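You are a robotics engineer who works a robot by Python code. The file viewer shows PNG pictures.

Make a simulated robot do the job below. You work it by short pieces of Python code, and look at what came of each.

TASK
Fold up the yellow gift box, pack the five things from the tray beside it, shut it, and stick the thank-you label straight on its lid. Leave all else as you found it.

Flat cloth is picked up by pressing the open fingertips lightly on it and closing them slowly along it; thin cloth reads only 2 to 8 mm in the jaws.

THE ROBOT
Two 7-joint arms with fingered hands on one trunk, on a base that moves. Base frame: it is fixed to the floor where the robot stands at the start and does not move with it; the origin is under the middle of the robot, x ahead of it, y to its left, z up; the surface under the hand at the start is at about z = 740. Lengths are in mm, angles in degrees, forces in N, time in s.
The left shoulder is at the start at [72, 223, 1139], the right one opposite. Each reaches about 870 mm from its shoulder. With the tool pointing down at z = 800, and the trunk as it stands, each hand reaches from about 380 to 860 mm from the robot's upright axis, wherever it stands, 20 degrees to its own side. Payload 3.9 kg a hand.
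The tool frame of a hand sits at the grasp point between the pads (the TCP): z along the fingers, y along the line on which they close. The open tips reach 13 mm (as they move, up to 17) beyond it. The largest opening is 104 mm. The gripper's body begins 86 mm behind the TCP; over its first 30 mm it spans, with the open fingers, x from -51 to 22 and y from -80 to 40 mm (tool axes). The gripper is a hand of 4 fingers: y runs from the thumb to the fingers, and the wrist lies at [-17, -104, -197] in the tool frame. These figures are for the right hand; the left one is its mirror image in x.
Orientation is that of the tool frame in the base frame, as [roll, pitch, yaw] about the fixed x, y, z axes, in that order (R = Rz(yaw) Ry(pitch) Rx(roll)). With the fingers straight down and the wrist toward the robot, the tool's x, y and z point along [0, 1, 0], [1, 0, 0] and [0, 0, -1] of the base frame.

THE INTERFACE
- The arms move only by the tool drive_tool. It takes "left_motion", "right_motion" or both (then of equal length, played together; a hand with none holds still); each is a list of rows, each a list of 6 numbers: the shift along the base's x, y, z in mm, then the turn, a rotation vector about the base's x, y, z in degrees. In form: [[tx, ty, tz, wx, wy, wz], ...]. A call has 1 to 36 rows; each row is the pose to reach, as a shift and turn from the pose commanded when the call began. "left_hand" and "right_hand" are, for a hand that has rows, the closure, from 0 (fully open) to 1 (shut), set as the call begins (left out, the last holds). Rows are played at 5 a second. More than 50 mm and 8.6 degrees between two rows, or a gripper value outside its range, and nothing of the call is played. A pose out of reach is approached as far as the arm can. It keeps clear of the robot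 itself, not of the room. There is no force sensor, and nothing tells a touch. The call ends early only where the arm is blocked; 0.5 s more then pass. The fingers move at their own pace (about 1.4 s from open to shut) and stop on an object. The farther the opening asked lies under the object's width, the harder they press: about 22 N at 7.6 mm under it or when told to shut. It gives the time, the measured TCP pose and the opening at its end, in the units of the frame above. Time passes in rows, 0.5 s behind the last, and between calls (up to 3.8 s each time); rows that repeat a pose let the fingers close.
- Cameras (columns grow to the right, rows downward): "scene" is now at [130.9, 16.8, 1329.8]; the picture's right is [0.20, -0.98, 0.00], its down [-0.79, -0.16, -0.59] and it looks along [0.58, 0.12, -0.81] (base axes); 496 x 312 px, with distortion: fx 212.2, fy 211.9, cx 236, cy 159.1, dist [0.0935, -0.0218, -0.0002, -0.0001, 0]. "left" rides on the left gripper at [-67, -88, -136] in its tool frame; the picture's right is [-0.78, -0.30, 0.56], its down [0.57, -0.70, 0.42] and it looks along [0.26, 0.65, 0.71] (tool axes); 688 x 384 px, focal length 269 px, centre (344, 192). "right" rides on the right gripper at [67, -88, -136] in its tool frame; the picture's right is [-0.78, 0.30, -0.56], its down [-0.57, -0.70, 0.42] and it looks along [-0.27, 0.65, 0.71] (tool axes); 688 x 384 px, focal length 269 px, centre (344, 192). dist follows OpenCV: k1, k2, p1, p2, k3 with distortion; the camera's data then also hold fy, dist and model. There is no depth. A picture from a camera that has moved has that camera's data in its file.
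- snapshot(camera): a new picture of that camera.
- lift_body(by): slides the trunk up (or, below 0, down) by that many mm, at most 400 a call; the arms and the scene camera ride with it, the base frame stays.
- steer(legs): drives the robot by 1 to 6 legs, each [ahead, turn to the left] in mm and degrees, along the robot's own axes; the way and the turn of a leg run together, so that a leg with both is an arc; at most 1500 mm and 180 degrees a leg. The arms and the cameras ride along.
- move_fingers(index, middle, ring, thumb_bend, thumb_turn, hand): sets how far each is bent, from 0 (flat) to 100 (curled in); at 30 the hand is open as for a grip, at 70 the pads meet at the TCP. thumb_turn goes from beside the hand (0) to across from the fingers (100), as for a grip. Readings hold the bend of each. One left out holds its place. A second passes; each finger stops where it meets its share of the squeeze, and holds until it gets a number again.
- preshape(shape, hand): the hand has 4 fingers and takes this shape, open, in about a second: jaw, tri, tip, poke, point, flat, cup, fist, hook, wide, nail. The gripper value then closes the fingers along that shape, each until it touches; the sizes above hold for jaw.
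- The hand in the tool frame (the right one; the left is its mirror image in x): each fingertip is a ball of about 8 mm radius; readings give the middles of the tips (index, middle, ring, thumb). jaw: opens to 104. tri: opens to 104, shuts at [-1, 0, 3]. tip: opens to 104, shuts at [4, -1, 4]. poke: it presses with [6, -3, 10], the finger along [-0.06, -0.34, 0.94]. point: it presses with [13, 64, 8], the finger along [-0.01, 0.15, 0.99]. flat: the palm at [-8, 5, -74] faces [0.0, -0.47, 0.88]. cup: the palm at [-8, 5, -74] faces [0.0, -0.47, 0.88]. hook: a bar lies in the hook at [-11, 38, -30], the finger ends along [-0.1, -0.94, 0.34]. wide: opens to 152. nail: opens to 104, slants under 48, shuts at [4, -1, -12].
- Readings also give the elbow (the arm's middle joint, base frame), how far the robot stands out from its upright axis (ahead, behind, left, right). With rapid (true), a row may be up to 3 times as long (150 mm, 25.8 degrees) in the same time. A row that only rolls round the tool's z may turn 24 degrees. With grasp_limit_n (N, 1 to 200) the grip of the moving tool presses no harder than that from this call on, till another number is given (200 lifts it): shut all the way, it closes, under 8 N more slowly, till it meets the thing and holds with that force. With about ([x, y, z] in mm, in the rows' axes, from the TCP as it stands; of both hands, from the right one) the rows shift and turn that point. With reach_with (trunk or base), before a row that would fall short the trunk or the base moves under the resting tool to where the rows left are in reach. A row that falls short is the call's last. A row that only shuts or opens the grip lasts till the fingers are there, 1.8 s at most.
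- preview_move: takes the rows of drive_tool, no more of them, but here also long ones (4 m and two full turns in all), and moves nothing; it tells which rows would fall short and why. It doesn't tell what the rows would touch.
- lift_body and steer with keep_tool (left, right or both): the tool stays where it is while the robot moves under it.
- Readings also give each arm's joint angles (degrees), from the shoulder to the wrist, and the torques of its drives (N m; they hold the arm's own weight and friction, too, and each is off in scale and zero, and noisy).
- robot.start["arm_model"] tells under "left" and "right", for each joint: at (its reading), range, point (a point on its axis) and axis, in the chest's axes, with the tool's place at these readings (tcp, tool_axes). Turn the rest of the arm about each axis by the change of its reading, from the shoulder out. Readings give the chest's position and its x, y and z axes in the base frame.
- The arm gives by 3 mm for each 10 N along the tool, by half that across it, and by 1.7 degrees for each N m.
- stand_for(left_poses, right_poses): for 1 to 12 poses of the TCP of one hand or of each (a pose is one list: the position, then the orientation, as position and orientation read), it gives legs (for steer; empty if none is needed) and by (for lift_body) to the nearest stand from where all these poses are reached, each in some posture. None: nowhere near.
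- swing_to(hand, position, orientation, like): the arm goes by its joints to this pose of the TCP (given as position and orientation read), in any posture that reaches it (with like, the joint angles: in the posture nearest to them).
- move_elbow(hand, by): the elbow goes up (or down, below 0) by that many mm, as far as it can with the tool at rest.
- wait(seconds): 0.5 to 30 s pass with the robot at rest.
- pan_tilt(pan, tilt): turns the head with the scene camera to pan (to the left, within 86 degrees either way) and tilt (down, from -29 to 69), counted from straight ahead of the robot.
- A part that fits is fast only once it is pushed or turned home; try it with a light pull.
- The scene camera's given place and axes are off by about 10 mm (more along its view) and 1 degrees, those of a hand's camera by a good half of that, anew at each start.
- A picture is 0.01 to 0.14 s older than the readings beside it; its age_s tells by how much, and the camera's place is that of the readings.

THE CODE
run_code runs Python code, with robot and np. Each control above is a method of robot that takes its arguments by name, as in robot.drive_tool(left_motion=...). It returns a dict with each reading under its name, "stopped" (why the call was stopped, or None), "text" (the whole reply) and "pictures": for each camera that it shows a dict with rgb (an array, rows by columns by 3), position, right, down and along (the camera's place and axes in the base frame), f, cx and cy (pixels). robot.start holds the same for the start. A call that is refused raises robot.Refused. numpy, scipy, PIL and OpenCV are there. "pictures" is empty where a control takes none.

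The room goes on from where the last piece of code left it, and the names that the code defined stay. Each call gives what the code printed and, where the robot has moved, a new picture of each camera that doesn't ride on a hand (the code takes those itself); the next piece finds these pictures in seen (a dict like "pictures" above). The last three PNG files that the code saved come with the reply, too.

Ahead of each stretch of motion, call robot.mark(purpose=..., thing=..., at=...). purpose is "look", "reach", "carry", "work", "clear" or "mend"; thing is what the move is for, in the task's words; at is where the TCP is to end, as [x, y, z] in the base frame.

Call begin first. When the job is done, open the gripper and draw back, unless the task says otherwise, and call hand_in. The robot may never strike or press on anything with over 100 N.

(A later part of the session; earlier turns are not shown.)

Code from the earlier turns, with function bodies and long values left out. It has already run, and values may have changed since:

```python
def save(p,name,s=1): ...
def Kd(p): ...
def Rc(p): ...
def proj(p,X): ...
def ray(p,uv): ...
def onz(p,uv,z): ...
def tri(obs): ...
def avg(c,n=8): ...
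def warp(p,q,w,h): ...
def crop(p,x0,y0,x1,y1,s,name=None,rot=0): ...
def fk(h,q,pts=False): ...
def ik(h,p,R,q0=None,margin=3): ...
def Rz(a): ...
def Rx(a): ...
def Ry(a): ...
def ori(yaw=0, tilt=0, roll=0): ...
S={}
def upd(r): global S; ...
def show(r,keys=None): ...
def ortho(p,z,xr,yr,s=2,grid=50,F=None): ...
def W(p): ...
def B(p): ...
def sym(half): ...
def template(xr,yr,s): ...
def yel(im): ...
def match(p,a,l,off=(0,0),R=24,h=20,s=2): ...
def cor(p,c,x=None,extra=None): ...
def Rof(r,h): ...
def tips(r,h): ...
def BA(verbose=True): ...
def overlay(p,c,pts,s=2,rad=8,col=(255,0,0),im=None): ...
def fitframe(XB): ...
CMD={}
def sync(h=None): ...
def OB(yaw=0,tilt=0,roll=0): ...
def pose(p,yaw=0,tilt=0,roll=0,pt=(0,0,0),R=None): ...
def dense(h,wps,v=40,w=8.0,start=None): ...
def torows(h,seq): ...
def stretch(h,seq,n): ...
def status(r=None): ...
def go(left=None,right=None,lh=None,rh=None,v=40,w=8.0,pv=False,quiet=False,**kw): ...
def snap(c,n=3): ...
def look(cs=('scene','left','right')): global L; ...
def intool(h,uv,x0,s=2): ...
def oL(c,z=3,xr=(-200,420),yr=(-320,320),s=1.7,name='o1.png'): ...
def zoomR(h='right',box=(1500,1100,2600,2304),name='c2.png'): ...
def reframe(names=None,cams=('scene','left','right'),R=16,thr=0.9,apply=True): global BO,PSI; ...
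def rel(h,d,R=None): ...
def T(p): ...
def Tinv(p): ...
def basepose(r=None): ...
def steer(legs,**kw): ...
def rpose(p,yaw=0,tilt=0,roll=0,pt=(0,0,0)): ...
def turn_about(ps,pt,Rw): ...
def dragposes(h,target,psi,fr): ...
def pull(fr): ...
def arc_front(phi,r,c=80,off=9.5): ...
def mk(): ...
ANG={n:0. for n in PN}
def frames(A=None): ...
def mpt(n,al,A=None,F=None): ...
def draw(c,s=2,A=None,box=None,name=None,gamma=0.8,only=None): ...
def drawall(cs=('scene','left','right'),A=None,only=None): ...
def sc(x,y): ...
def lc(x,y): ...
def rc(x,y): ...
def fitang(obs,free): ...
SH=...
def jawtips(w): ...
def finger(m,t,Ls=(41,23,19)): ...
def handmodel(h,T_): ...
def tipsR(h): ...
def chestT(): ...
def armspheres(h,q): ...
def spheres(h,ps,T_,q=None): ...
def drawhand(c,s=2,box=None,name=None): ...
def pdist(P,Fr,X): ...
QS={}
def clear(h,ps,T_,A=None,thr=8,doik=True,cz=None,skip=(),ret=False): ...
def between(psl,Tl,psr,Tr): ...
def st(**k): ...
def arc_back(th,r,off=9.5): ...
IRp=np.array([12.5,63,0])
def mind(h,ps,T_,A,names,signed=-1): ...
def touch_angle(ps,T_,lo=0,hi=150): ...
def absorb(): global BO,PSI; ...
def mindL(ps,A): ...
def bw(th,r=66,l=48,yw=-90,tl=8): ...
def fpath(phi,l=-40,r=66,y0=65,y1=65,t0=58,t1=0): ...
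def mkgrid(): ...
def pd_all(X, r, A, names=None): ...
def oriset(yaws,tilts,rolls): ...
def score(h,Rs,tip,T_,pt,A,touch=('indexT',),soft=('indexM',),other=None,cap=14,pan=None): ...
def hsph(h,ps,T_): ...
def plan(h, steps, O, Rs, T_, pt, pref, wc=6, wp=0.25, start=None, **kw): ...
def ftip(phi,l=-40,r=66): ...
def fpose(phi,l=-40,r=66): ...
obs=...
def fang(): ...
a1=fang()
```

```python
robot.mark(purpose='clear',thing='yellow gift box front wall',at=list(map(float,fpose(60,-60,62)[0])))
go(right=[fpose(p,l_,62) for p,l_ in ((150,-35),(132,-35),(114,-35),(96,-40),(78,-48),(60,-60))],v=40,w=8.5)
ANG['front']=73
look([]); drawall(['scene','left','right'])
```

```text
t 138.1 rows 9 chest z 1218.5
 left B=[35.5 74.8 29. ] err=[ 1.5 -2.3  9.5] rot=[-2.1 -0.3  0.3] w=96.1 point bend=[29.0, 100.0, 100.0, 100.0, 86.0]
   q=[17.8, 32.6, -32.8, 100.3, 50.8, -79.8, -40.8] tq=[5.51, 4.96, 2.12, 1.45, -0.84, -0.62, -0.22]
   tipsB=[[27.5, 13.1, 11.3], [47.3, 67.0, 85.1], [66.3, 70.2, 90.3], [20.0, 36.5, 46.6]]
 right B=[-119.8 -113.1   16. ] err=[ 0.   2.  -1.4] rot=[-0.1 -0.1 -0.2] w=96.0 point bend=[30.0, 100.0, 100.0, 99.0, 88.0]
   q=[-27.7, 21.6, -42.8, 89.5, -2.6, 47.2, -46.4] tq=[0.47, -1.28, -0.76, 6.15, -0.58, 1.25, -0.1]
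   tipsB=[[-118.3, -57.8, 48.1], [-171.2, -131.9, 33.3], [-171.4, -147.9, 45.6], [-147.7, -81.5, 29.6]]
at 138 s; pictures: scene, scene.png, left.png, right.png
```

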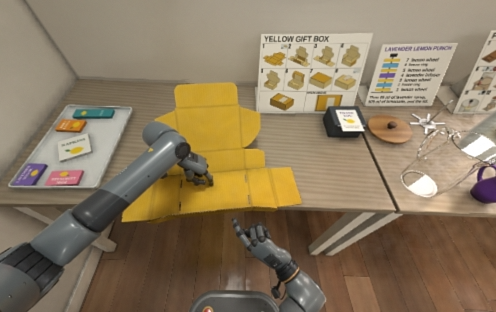

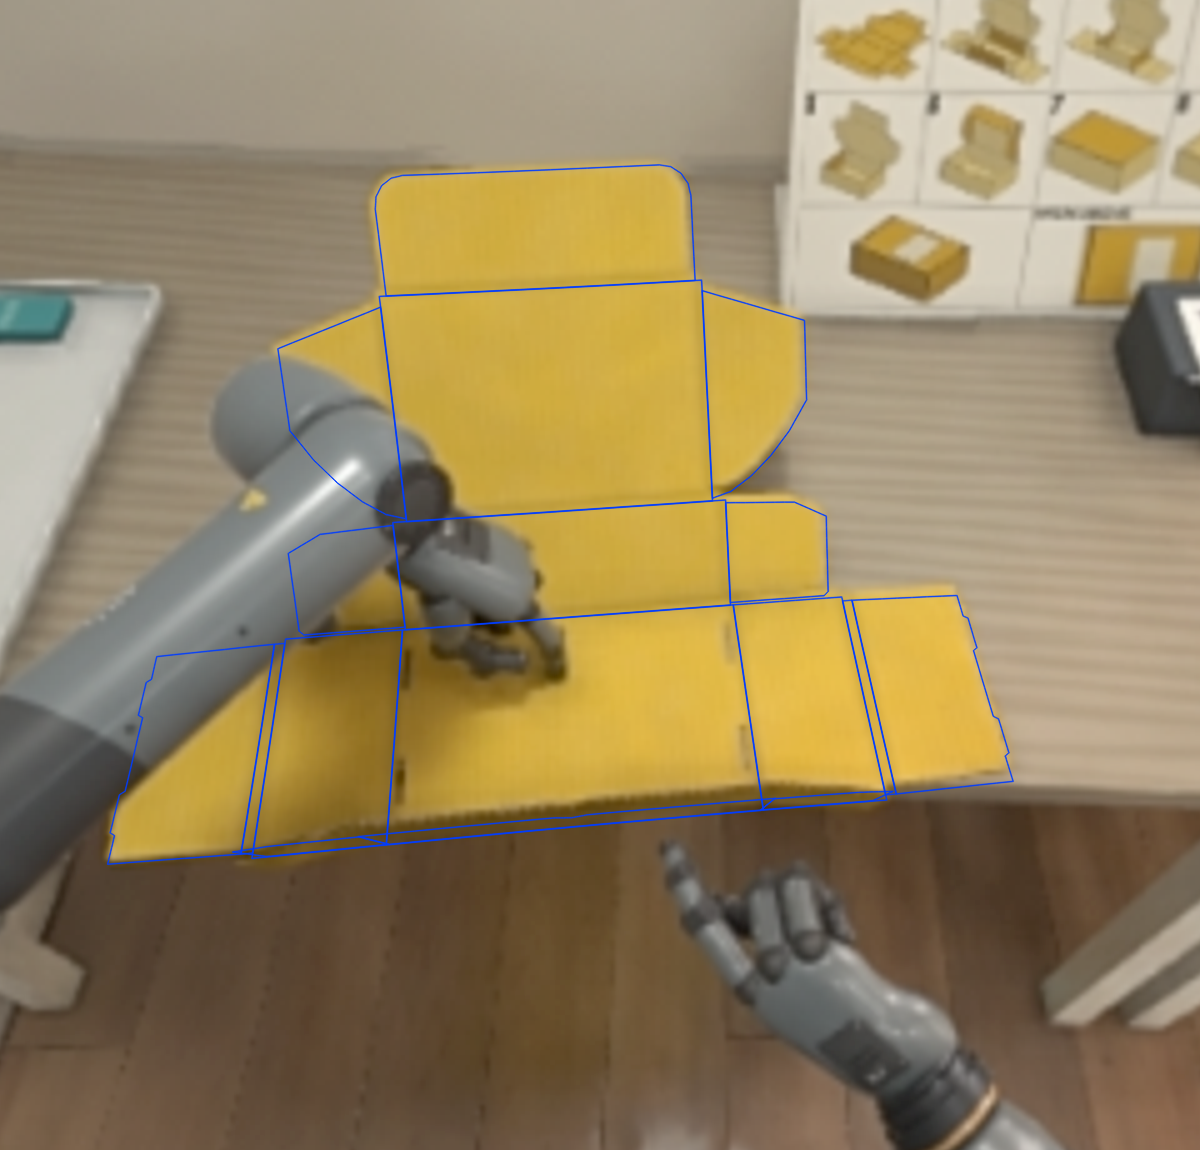

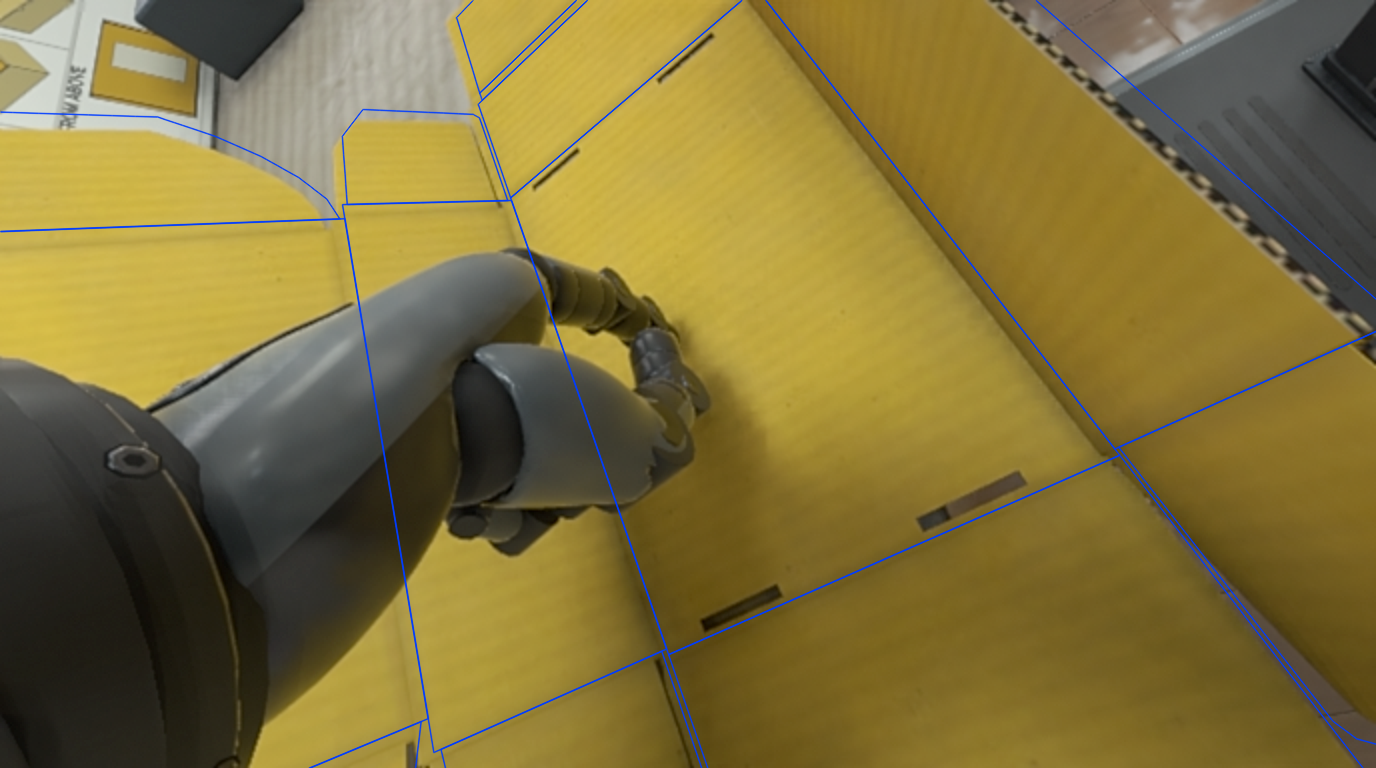

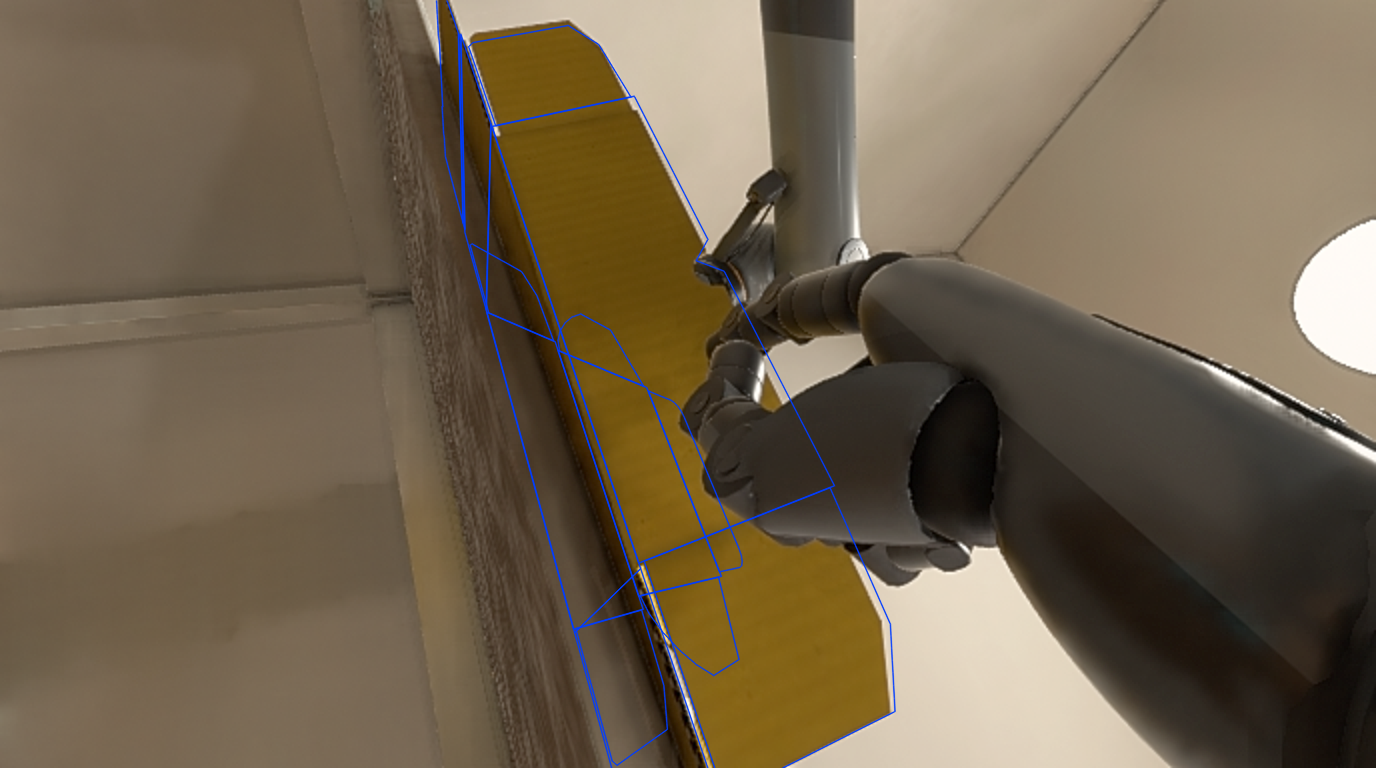

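```python
obs=[(sc(1008,769),'roR',(-73,-286)),(sc(952,585),'roR',(73,-286)),(sc(108,860),'roL',(-73,286)),
(sc(274,346),'dustL',(281,179)),(sc(800,316),'dustR',(281,-179)),(lc(1023,478),'floor',(-57,114)),(lc(921,524),'floor',(-25,114)),(lc(704,625),'floor',(57,114)),(lc(712,35),'floor',(-57,-114)),(lc(534,187),'floor',(57,-114)),
(rc(882,622),'efR',(-153,-168)),(rc(889,711),'efR',(-141,-191)),(rc(568,21),'efL',(-141,191)),(rc(473,35),'efL',(-82,190)),(rc(637,110),'front',(-158,118)),(rc(702,246),'front',(-158,10)),(lc(1364,340),'front',(-158,118)),(sc(360,826),'front',(-158,118))]
fitang(obs,['front','back','efL','efR','da','dl','dpsi']); absorb(); drawall(['scene','right'])
for l_ in(-290,-200,0,200,290): print(l_,'edge a',(286-T(W((0,l_,0)))[0]).round(0))
```

```text
{'front': 75.2, 'back': 48.0, 'efL': -4.7, 'efR': -5.9, 'da': 3.6, 'dl': 1.5, 'dpsi': 0.6} res px [ 0.1  0.5 -0.1  0.6 -0.4  0.6 -0.3  0.1 -0.5 -0.2 -1.  -0.2 -0.2  0.2
  1.9 -0.7  0.8  1.1  1.5  0.7  0.1  0.9  0.1 -0.4 -0.6  0.3 -3.3  0.7
 -2.1 -2.8  1.   1.  -0.6 -0.  -0.5  0.1]
box T [333.8 406.6 739. ] 7.1
-290 edge a -83.0
-200 edge a -72.0
0 edge a -48.0
200 edge a -23.0
290 edge a -12.0
at 138 s; pictures: scene.png, right.png
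```

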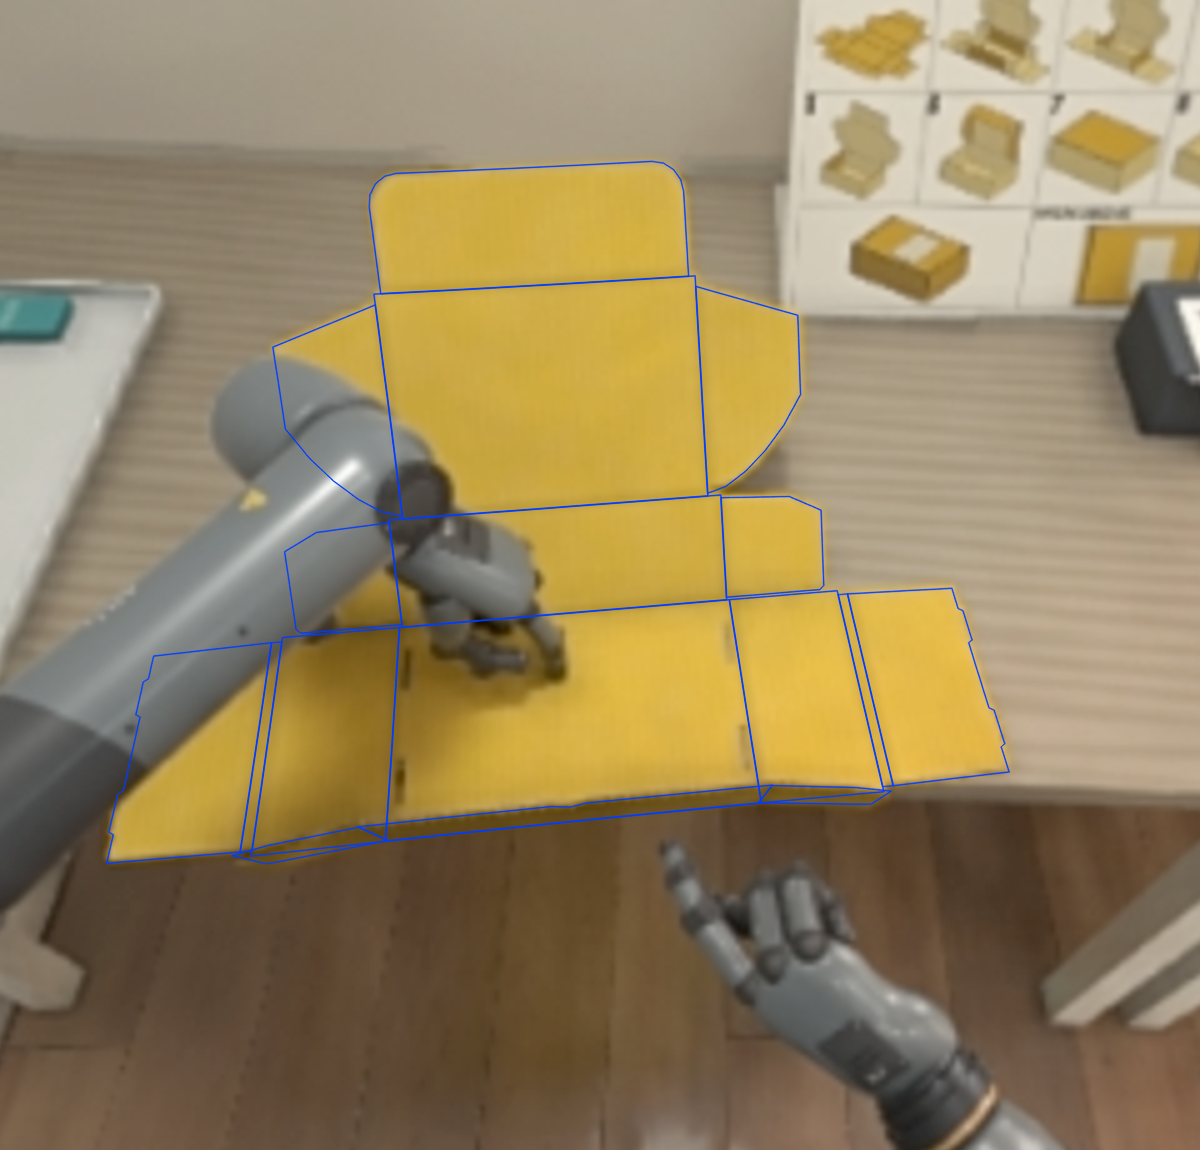

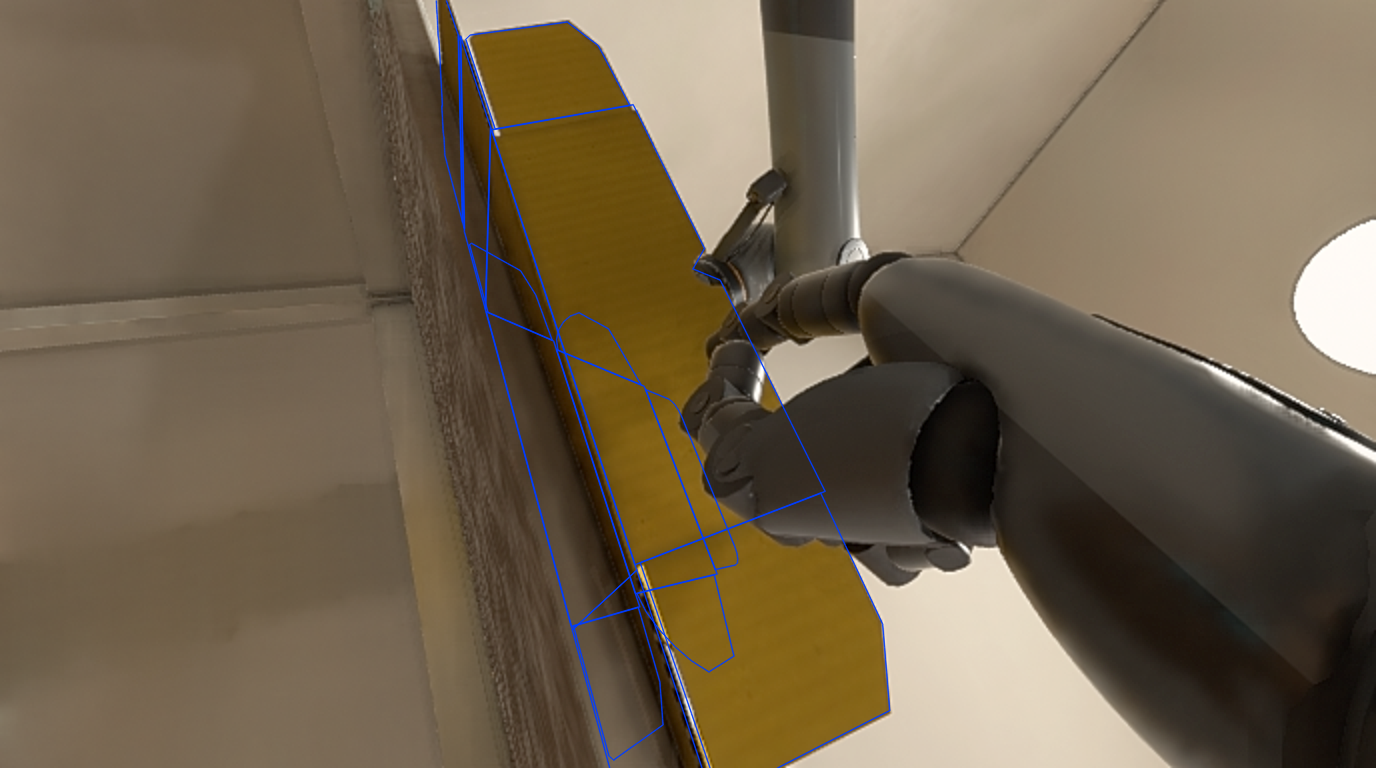

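```python
def onp(n,al,A,off=-9.5):
    F=frames(A); return mpt(n,al,F=F)+F[n][0][:,2]*off
def eartip(n,e,u=17,s=60,**kw):
    A=st(**{n:e},**kw); sa=-1 if n[1]=='f' else 1; sl=1 if n[2]=='L' else -1
    return onp(n,(sa*(79+u),sl*(118+s)),A)
curL=(np.array(S['left_position']),Rof(S,'left'))
O,Rs=oriset(range(-20,131,10),range(-30,91,10),range(-60,61,15))
es=(-18,0,20,40,60,80,100,120,140,155)
steps=[(eartip('efR',e),st(efR=max(e,-6))) for e in es]
o=plan('right',steps,O,Rs,SH['point'],IRp,(45,20,0),other=hsph('left',curL,SH['point']),pan=['efR'],start=CMD['right'][1])
steps=[(eartip('ebR',e,u=24),st(ebR=max(e,0),efR=72)) for e in (-5,10,25,40,60,80,100,120,140,155)]
o=plan('right',steps,O,Rs,SH['point'],IRp,(70,20,0),other=hsph('left',curL,SH['point']),pan=['ebR'])
```

```text
[-111. -174.   11.] [ 40.  40. -15.] 14.0 best 14.0
[ -93. -179.   16.] [ 40.  40. -15.] 13.7 best 14.0
[ -73. -179.   21.] [ 40.  40. -15.] 14.0 best 14.0
[ -53. -171.   26.] [50. 30.  0.] 11.3 best 14.0
[ -38. -157.   30.] [50. 30.  0.] 12.7 best 14.0
[ -28. -139.   33.] [50. 30.  0.] 13.4 best 14.0
[ -25. -118.   34.] [60. 30.  0.] 13.3 best 14.0
[-29. -97.  33.] [70. 20.  0.] 13.0 best 14.0
[-39. -79.  30.] [80. 20.  0.] 13.6 best 14.0
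[-51. -68.  27.] [90. 20.  0.] 13.9 best 14.0
[ 107. -178.   10.] [  0. -30.  45.] 6.3 best 7.2
[  95. -180.   20.] [  0. -30.  45.] 6.8 best 8.6
[  83. -178.   31.] [  0. -30.  45.] 11.3 best 12.3
[  72. -171.   41.] [ 10. -20.  45.] 13.6 best 14.0
[  60. -157.   51.] [ 20. -10.  45.] 14.0 best 14.0
[  53. -139.   58.] [30.  0. 45.] 14.0 best 14.0
[  50. -118.   60.] [30.  0. 45.] 14.0 best 14.0
[ 53. -97.  58.] [30.  0. 45.] 14.0 best 14.0
[ 62. -79.  50.] [30.  0. 45.] 14.0 best 14.0
[ 70. -68.  42.] [30.  0. 45.] 14.0 best 14.0
at 138 s; pictures: none, as the robot has not moved
```

```python
def eposeF(e,s=58,u=17):
    k=[-18,20,60,100,140,160]
    return pose(eartip('efR',e,u,s),np.interp(e,k,[40,42,50,58,76,86]),np.interp(e,k,[42,38,31,27,20,18]),np.interp(e,k,[-18,-12,-2,0,0,0]),pt=IRp)
sync('right'); QS.clear()
v1=pose((-130,-130,30),32,55,-30,pt=IRp)
for p in dense('right',[v1,eposeF(-18)],30,10): print(B(p[0]+p[1]@IRp).round(0),clear('right',p,SH['point']))
for e in range(0,150,20): print(e,clear('right',eposeF(e),SH['point'],st(efR=e)))
r=go(right=[v1]+[eposeF(e) for e in (-18,20,60,100,140)],v=60,w=15,pv=True)
if 'every row is in reach' in r['text']:
    robot.mark(purpose='reach',thing='yellow gift box right front ear',at=list(map(float,eposeF(-18)[0])))
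    go(right=[v1,eposeF(-18)],v=40,quiet=True)
    robot.mark(purpose='work',thing='yellow gift box right front ear',at=list(map(float,eposeF(138)[0])))
    go(right=[eposeF(e) for e in range(-6,139,12)],v=40)
    ANG['efR']=135
    look([]); drawall(['scene','left','right'])
```

```text
[-125.  -82.   43.] ik0 el92 w44 
[-128. -106.   37.] ik0 el94 w42 
[-130. -130.   30.] ik0 el96 w40 
[-120. -151.   21.] ik0 el98 w33 
[-110. -172.   11.] ik0 el100 w28 
0 ik0 el101 w24 efR-indexT:-0 efR-indexM:6
20 ik0 el102 w21 efR-indexT:0 efR-indexM:6
40 ik0 el102 w17 efR-indexT:-0 efR-indexM:5
60 ik0 el102 w15 efR-indexT:-0 efR-indexM:5
80 ik0 el101 w15 efR-indexT:-0 efR-indexM:5
100 ik0 el100 w14 efR-indexT:-0 efR-indexM:5
120 ik0 el96 w18 efR-indexT:0 efR-indexM:5
140 ik0 el93 w22 efR-indexT:0 efR-indexM:5
9 rows: every row is in reach
right fingertips at the last pose, as now bent (base frame): [[348.0, 270.0, 769.0], [348.0, 182.0, 798.0], [365.0, 172.0, 801.0], [333.0, 233.0, 782.0]]
t 142.9 rows 13 chest z 1218.5
 left B=[32.7 72.5 29. ] err=[ 1.5 -2.9  9.5] rot=[-2.2 -0.3  0.3] w=96.1 point bend=[30.0, 100.0, 100.0, 100.0, 86.0]
   q=[17.8, 32.6, -32.8, 100.3, 50.9, -79.8, -40.9] tq=[5.11, 5.69, 1.97, 1.39, -0.93, -0.73, -0.27]
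   tipsB=[[24.7, 11.2, 11.9], [44.3, 64.7, 85.1], [63.3, 67.7, 90.3], [16.7, 34.4, 46.6]]
 right B=[ -44.1 -142.7    8.5] err=[-1.7 -0.6  0.6] rot=[0.  0.2 0. ] w=0.0 point bend=[28.0, 100.0, 100.0, 99.0, 88.0]
   q=[48.4, 58.1, -99.9, 93.6, 4.6, 21.5, 42.5] tq=[12.64, 4.6, 5.51, 2.51, -0.12, 0.87, -0.08]
   tipsB=[[-40.9, -81.0, 32.5], [-39.6, -170.0, 58.9], [-22.5, -180.0, 62.3], [-56.8, -119.1, 43.8]]
at 143 s; pictures: scene, scene.png, left.png, right.png
```

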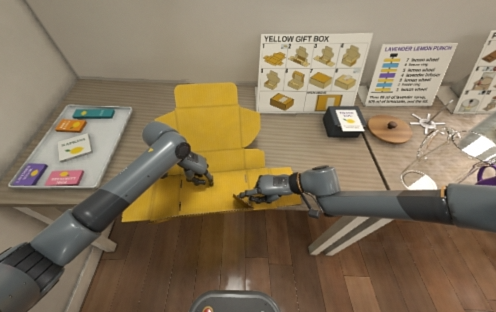

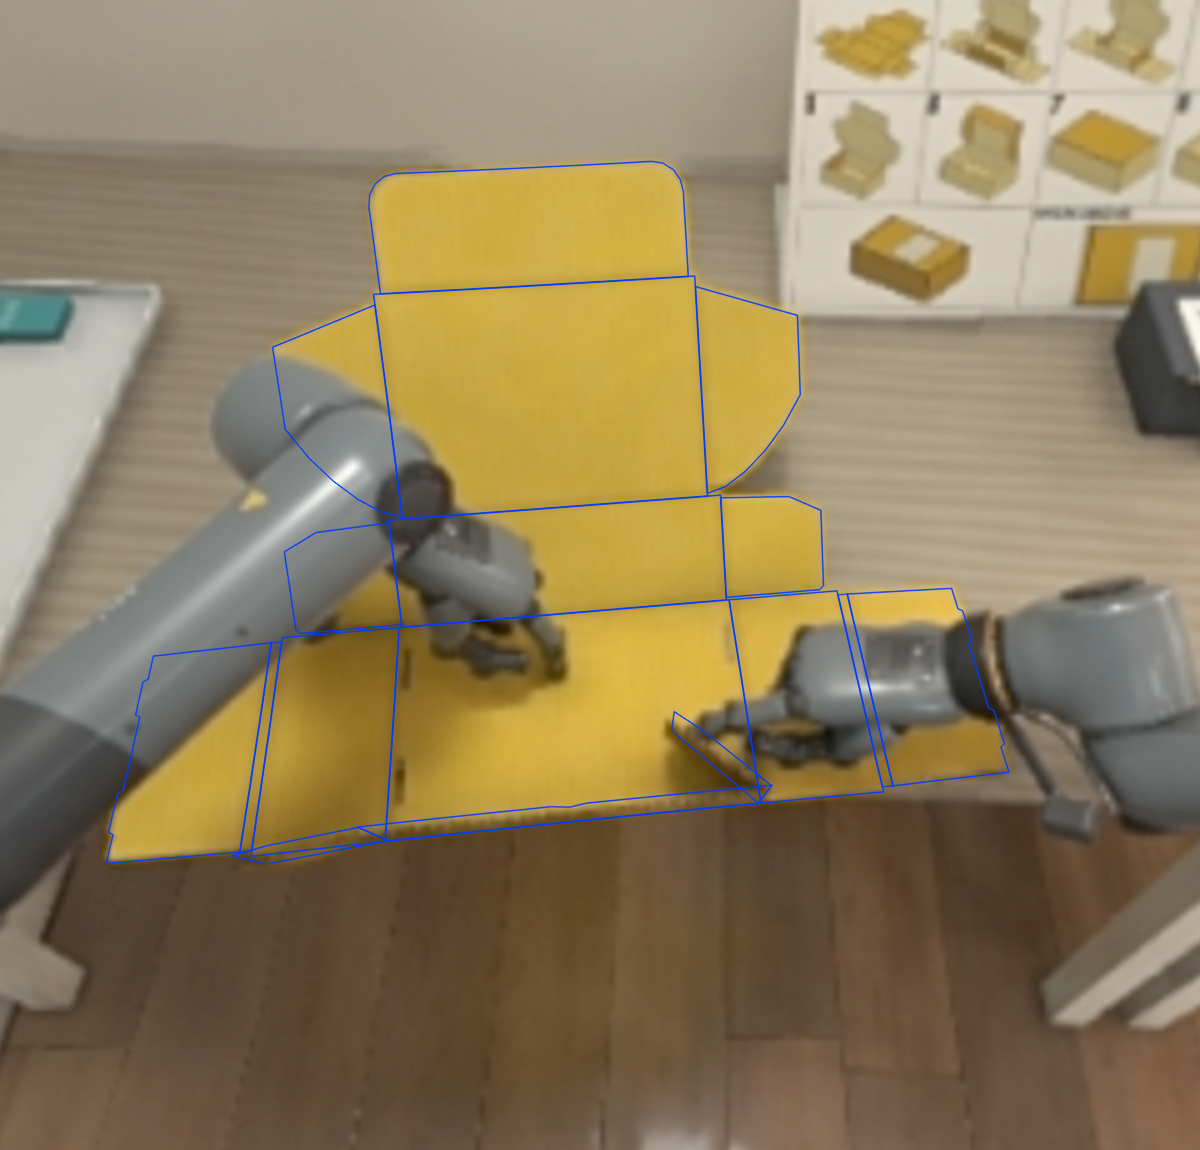

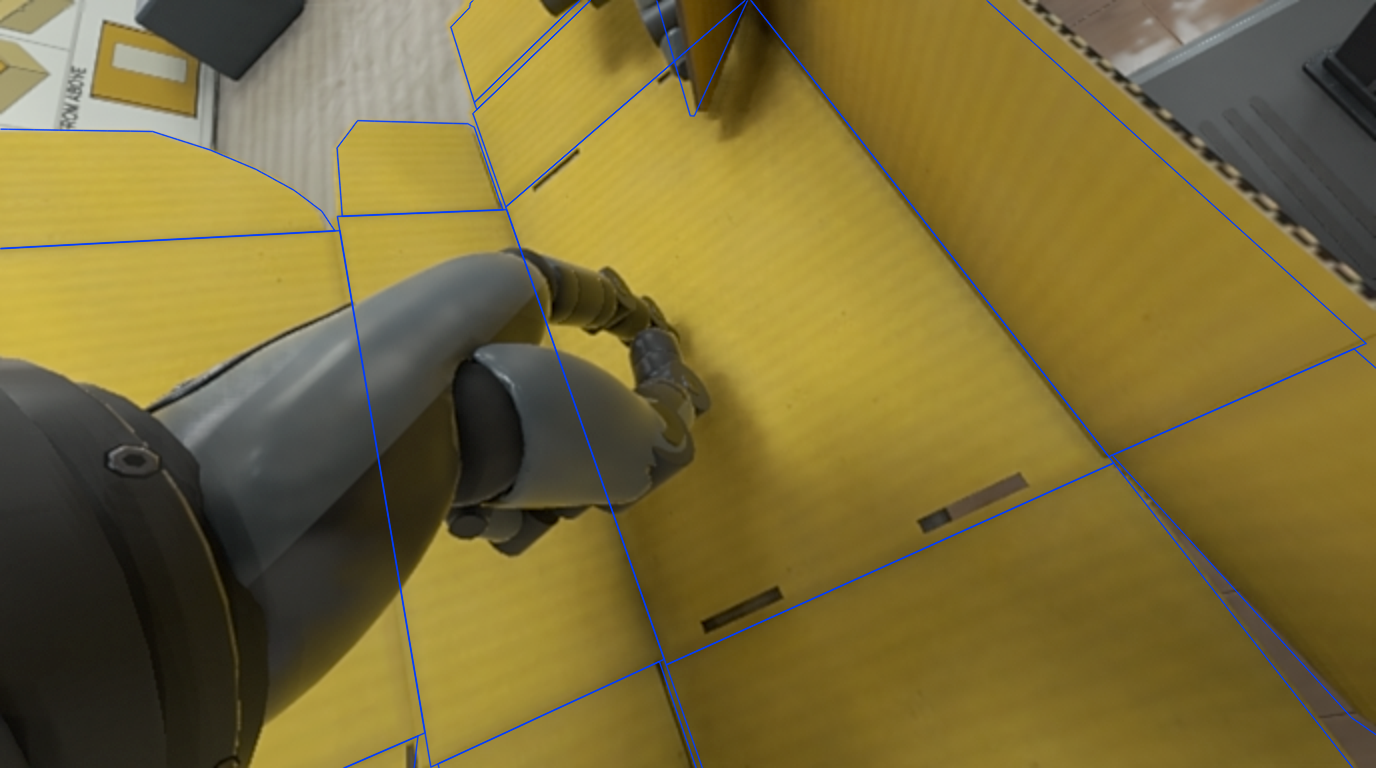

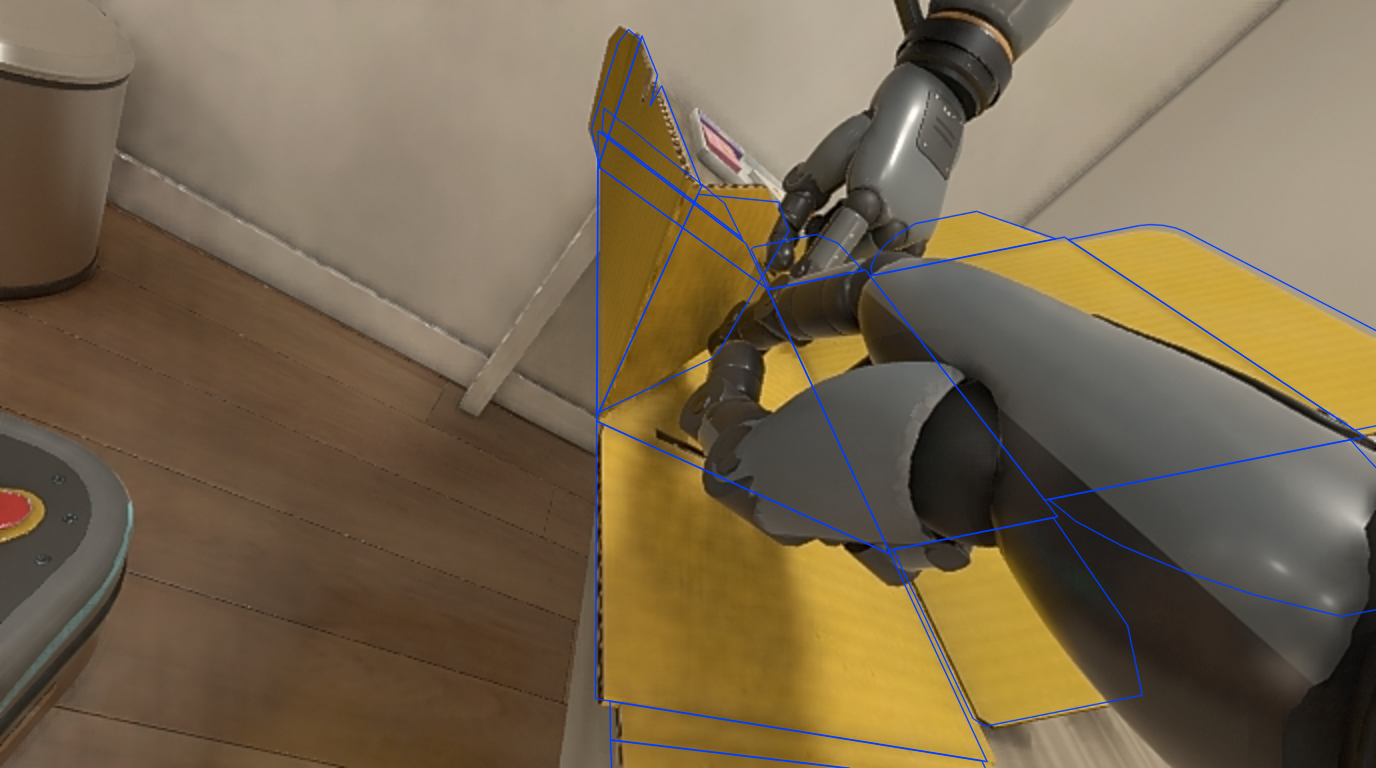

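```python
print([k for k in S.keys() if 'elbow' in k], T(np.array(S['right_elbow'])).round(0))
go(right=[eposeF(e) for e in (146,153)],v=40)
ANG['efR']=152
look([]); drawall(['scene','left'])
```

```text
['left_elbow', 'right_elbow'] [ 127. -106. 1119.]
t 143.9 rows 2 chest z 1218.5
 left B=[32.7 72.6 29.2] err=[ 1.5 -2.8  9.7] rot=[-2.3 -0.2  0.3] w=0.2 point bend=[29.0, 100.0, 100.0, 100.0, 86.0]
   q=[17.8, 32.6, -32.8, 100.3, 50.9, -79.8, -40.9] tq=[5.1, 4.98, 1.93, 1.36, -0.9, -0.67, -0.26]
   tipsB=[[24.7, 11.3, 12.2], [44.4, 64.9, 85.3], [63.4, 67.9, 90.5], [16.7, 34.5, 46.9]]
 right B=[ -45.9 -132.7    7.7] err=[-0.3 -0.7  0.9] rot=[0.1 0.3 0. ] w=96.2 point bend=[30.0, 100.0, 100.0, 99.0, 88.0]
   q=[55.0, 54.7, -106.1, 89.8, 1.6, 26.6, 45.5] tq=[14.4, 4.12, 5.04, 1.31, 0.08, 0.9, -0.09]
   tipsB=[[-50.6, -73.3, 29.1], [-37.6, -157.8, 58.7], [-19.3, -165.5, 62.2], [-61.3, -110.0, 42.5]]
at 144 s; pictures: scene, scene.png, left.png
```

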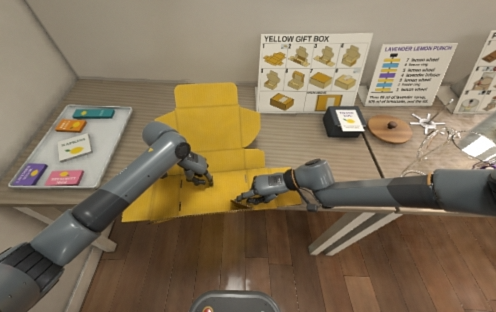

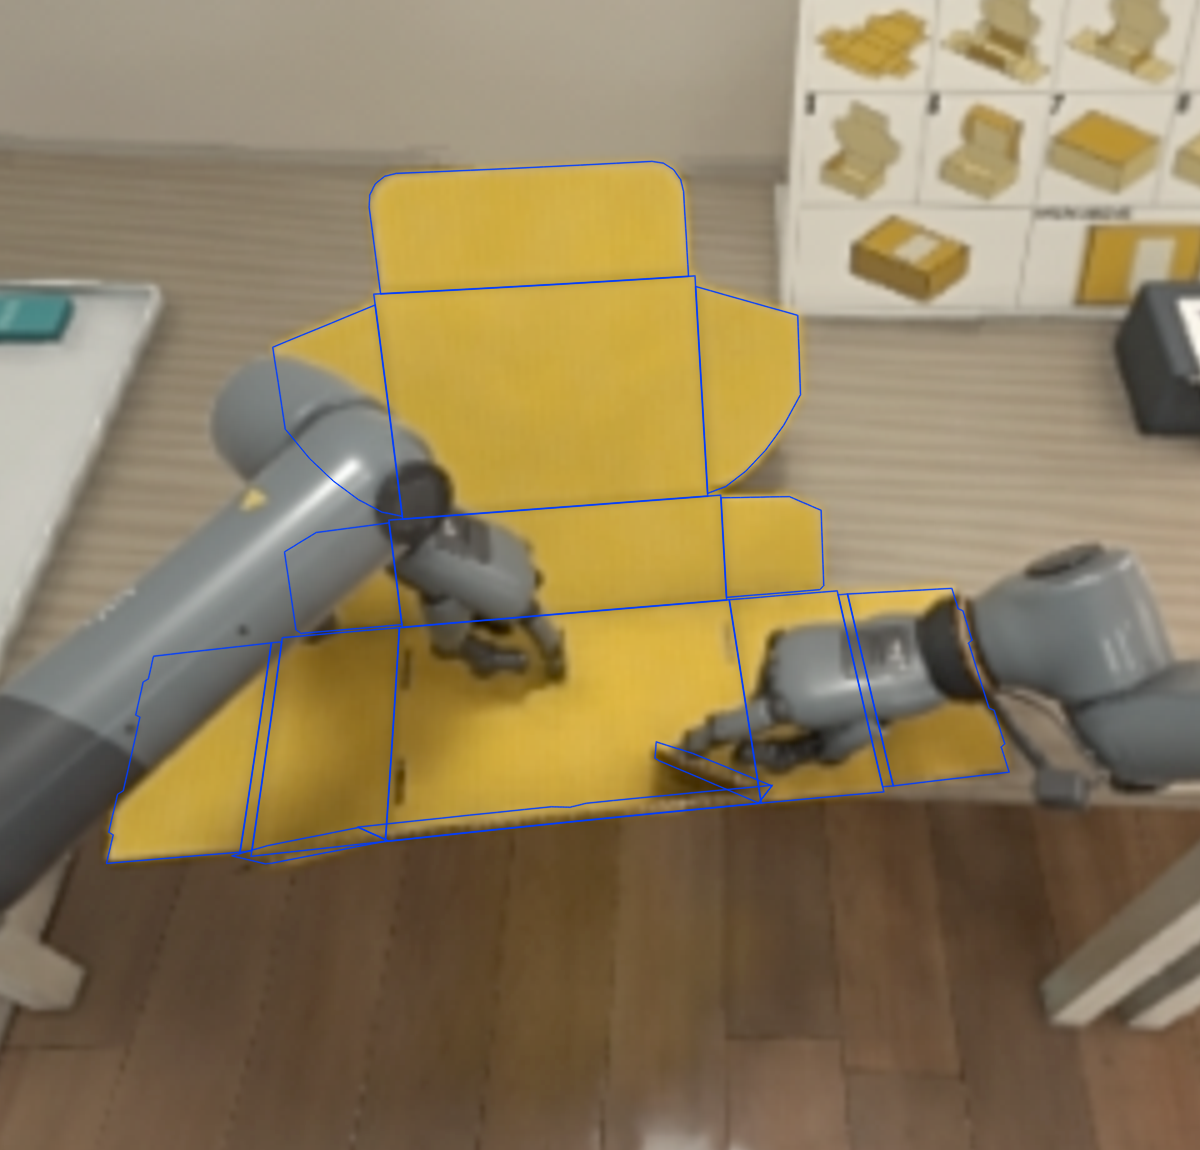

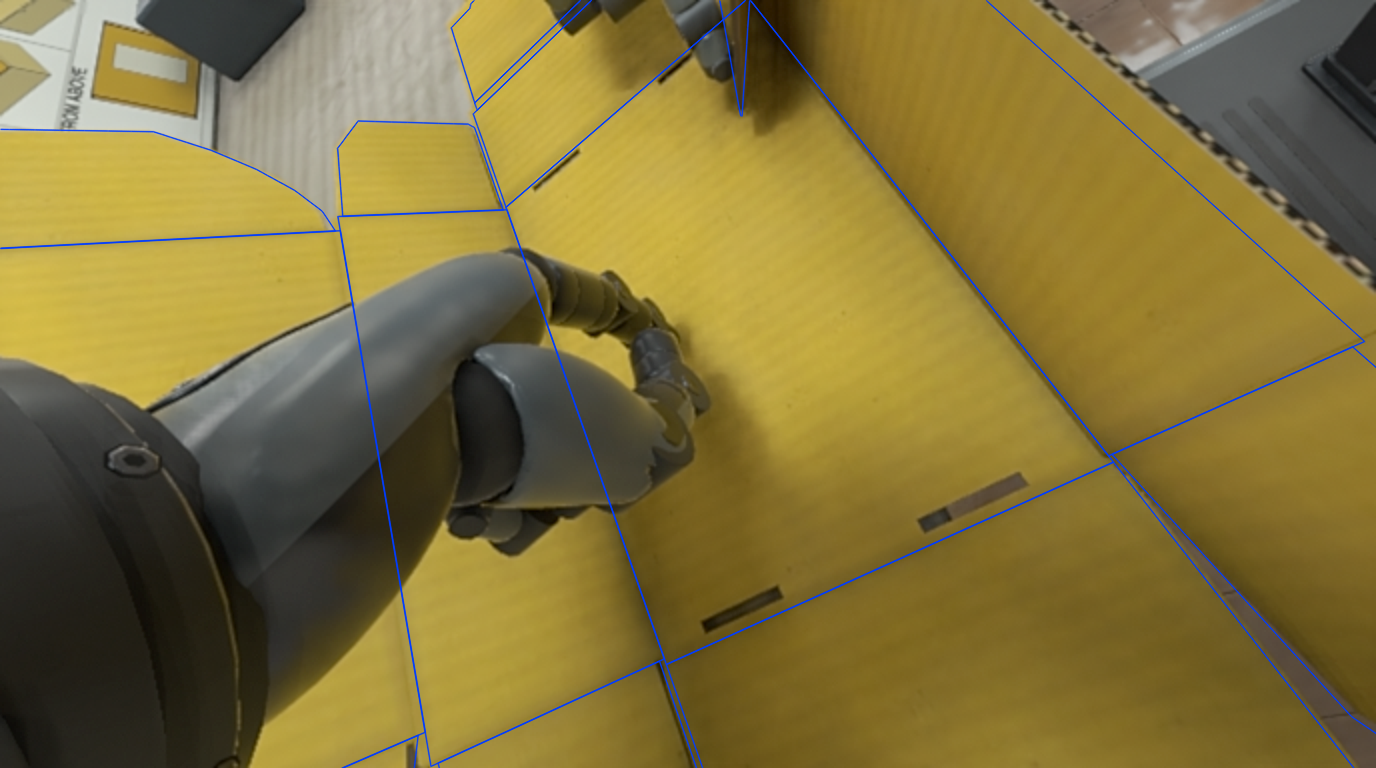

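```python
O,Rs=oriset(range(60,141,5),range(-20,51,10),range(-45,46,15))
steps=[(eartip('efR',e,17,58,front=70),st(efR=e,front=70)) for e in (153,163,174)]
o=plan('right',steps,O,Rs,SH['point'],IRp,(86,18,0),other=hsph('left',curL,SH['point']),pan=['efR','front'],start=CMD['right'][1],wp=.5)
QS.clear()
for (tp,A),oo in zip(steps,o): print(clear('right',pose(tp,*oo,pt=IRp),SH['point'],A,thr=12))
```

```text
[-53. -71.  30.] [100.  10.   0.] 14.0 best 14.0
[-61. -66.  27.] [100.  10.   0.] 14.0 best 14.0
[-71. -62.  23.] [105.  10.   0.] 13.8 best 14.0
ik0 el80 w38 efR-indexT:0 efR-indexM:6
ik0 el82 w36 efR-indexT:-0 efR-indexM:6
ik0 el79 w40 floor+indexT:12 front+indexT:6 efR-indexT:-0 efR-indexM:7
at 144 s; pictures: none, as the robot has not moved
```

```python
fin=[pose(eartip('efR',e,17,58,front=70),y,t,0,pt=IRp) for e,y,t in((163,93,14),(173,101,10))]
robot.mark(purpose='work',thing='yellow gift box right front ear',at=list(map(float,fin[-1][0])))
go(right=fin,v=40)
ANG['efR']=172; look([]); drawall(['left'])
back=[pose(eartip('efR',e,20,58),y,t,0,pt=IRp) for e,y,t in((150,93,12),(125,85,12),(100,77,12),(78,70,12))]
robot.mark(purpose='clear',thing='yellow gift box right front ear',at=list(map(float,back[-1][0])))
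go(right=back,v=40,w=8.5)
ANG['efR']=87; look([]); drawall(['scene','right'])
```

```text
t 145.2 rows 4 chest z 1218.5
 left B=[32.7 72.9 29.1] err=[ 1.5 -2.5  9.6] rot=[-2.2 -0.2  0.3] w=0.2 point bend=[29.0, 100.0, 100.0, 100.0, 86.0]
   q=[17.8, 32.6, -32.8, 100.3, 50.9, -79.8, -40.9] tq=[5.1, 5.29, 2.0, 1.31, -0.73, -0.51, -0.27]
   tipsB=[[24.7, 11.6, 12.0], [44.4, 65.1, 85.2], [63.4, 68.1, 90.4], [16.7, 34.8, 46.7]]
 right B=[ -46.3 -121.8   14.2] err=[-0.4 -1.2  1.9] rot=[0.1 0.1 0.1] w=96.2 point bend=[30.0, 100.0, 100.0, 99.0, 88.0]
   q=[71.7, 45.4, -120.7, 83.0, -5.5, 35.6, 52.1] tq=[14.96, 2.88, 4.56, 0.32, 0.28, 1.0, -0.1]
   tipsB=[[-71.4, -63.3, 25.5], [-32.1, -135.1, 68.2], [-12.5, -136.0, 72.6], [-69.2, -100.3, 45.4]]
t 146.6 rows 4 chest z 1218.6
 left B=[32.4 72.  27.9] err=[ 1.2 -3.4  8.4] rot=[-2.2 -0.3  0.3] w=95.9 point bend=[30.0, 100.0, 100.0, 100.0, 86.0]
   q=[17.8, 32.6, -32.8, 100.3, 50.8, -79.8, -40.8] tq=[4.88, 5.65, 2.3, 1.44, -0.85, -0.66, -0.32]
   tipsB=[[24.5, 10.7, 10.8], [44.0, 64.2, 84.0], [63.1, 67.1, 89.2], [16.4, 33.9, 45.5]]
 right B=[ -41.  -204.2   22.8] err=[-0.3 -1.6  0.8] rot=[0.1 0.2 0. ] w=96.2 point bend=[30.0, 100.0, 100.0, 99.0, 88.0]
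   q=[56.1, 66.3, -106.9, 99.0, 3.0, 17.0, 49.6] tq=[13.03, 5.37, 5.79, 1.34, 0.14, 0.7, -0.15]
   tipsB=[[-32.6, -143.0, 36.3], [-36.3, -224.6, 76.3], [-19.9, -235.6, 80.4], [-49.8, -174.9, 54.9]]
at 147 s; pictures: scene, left.png, scene.png, right.png
```

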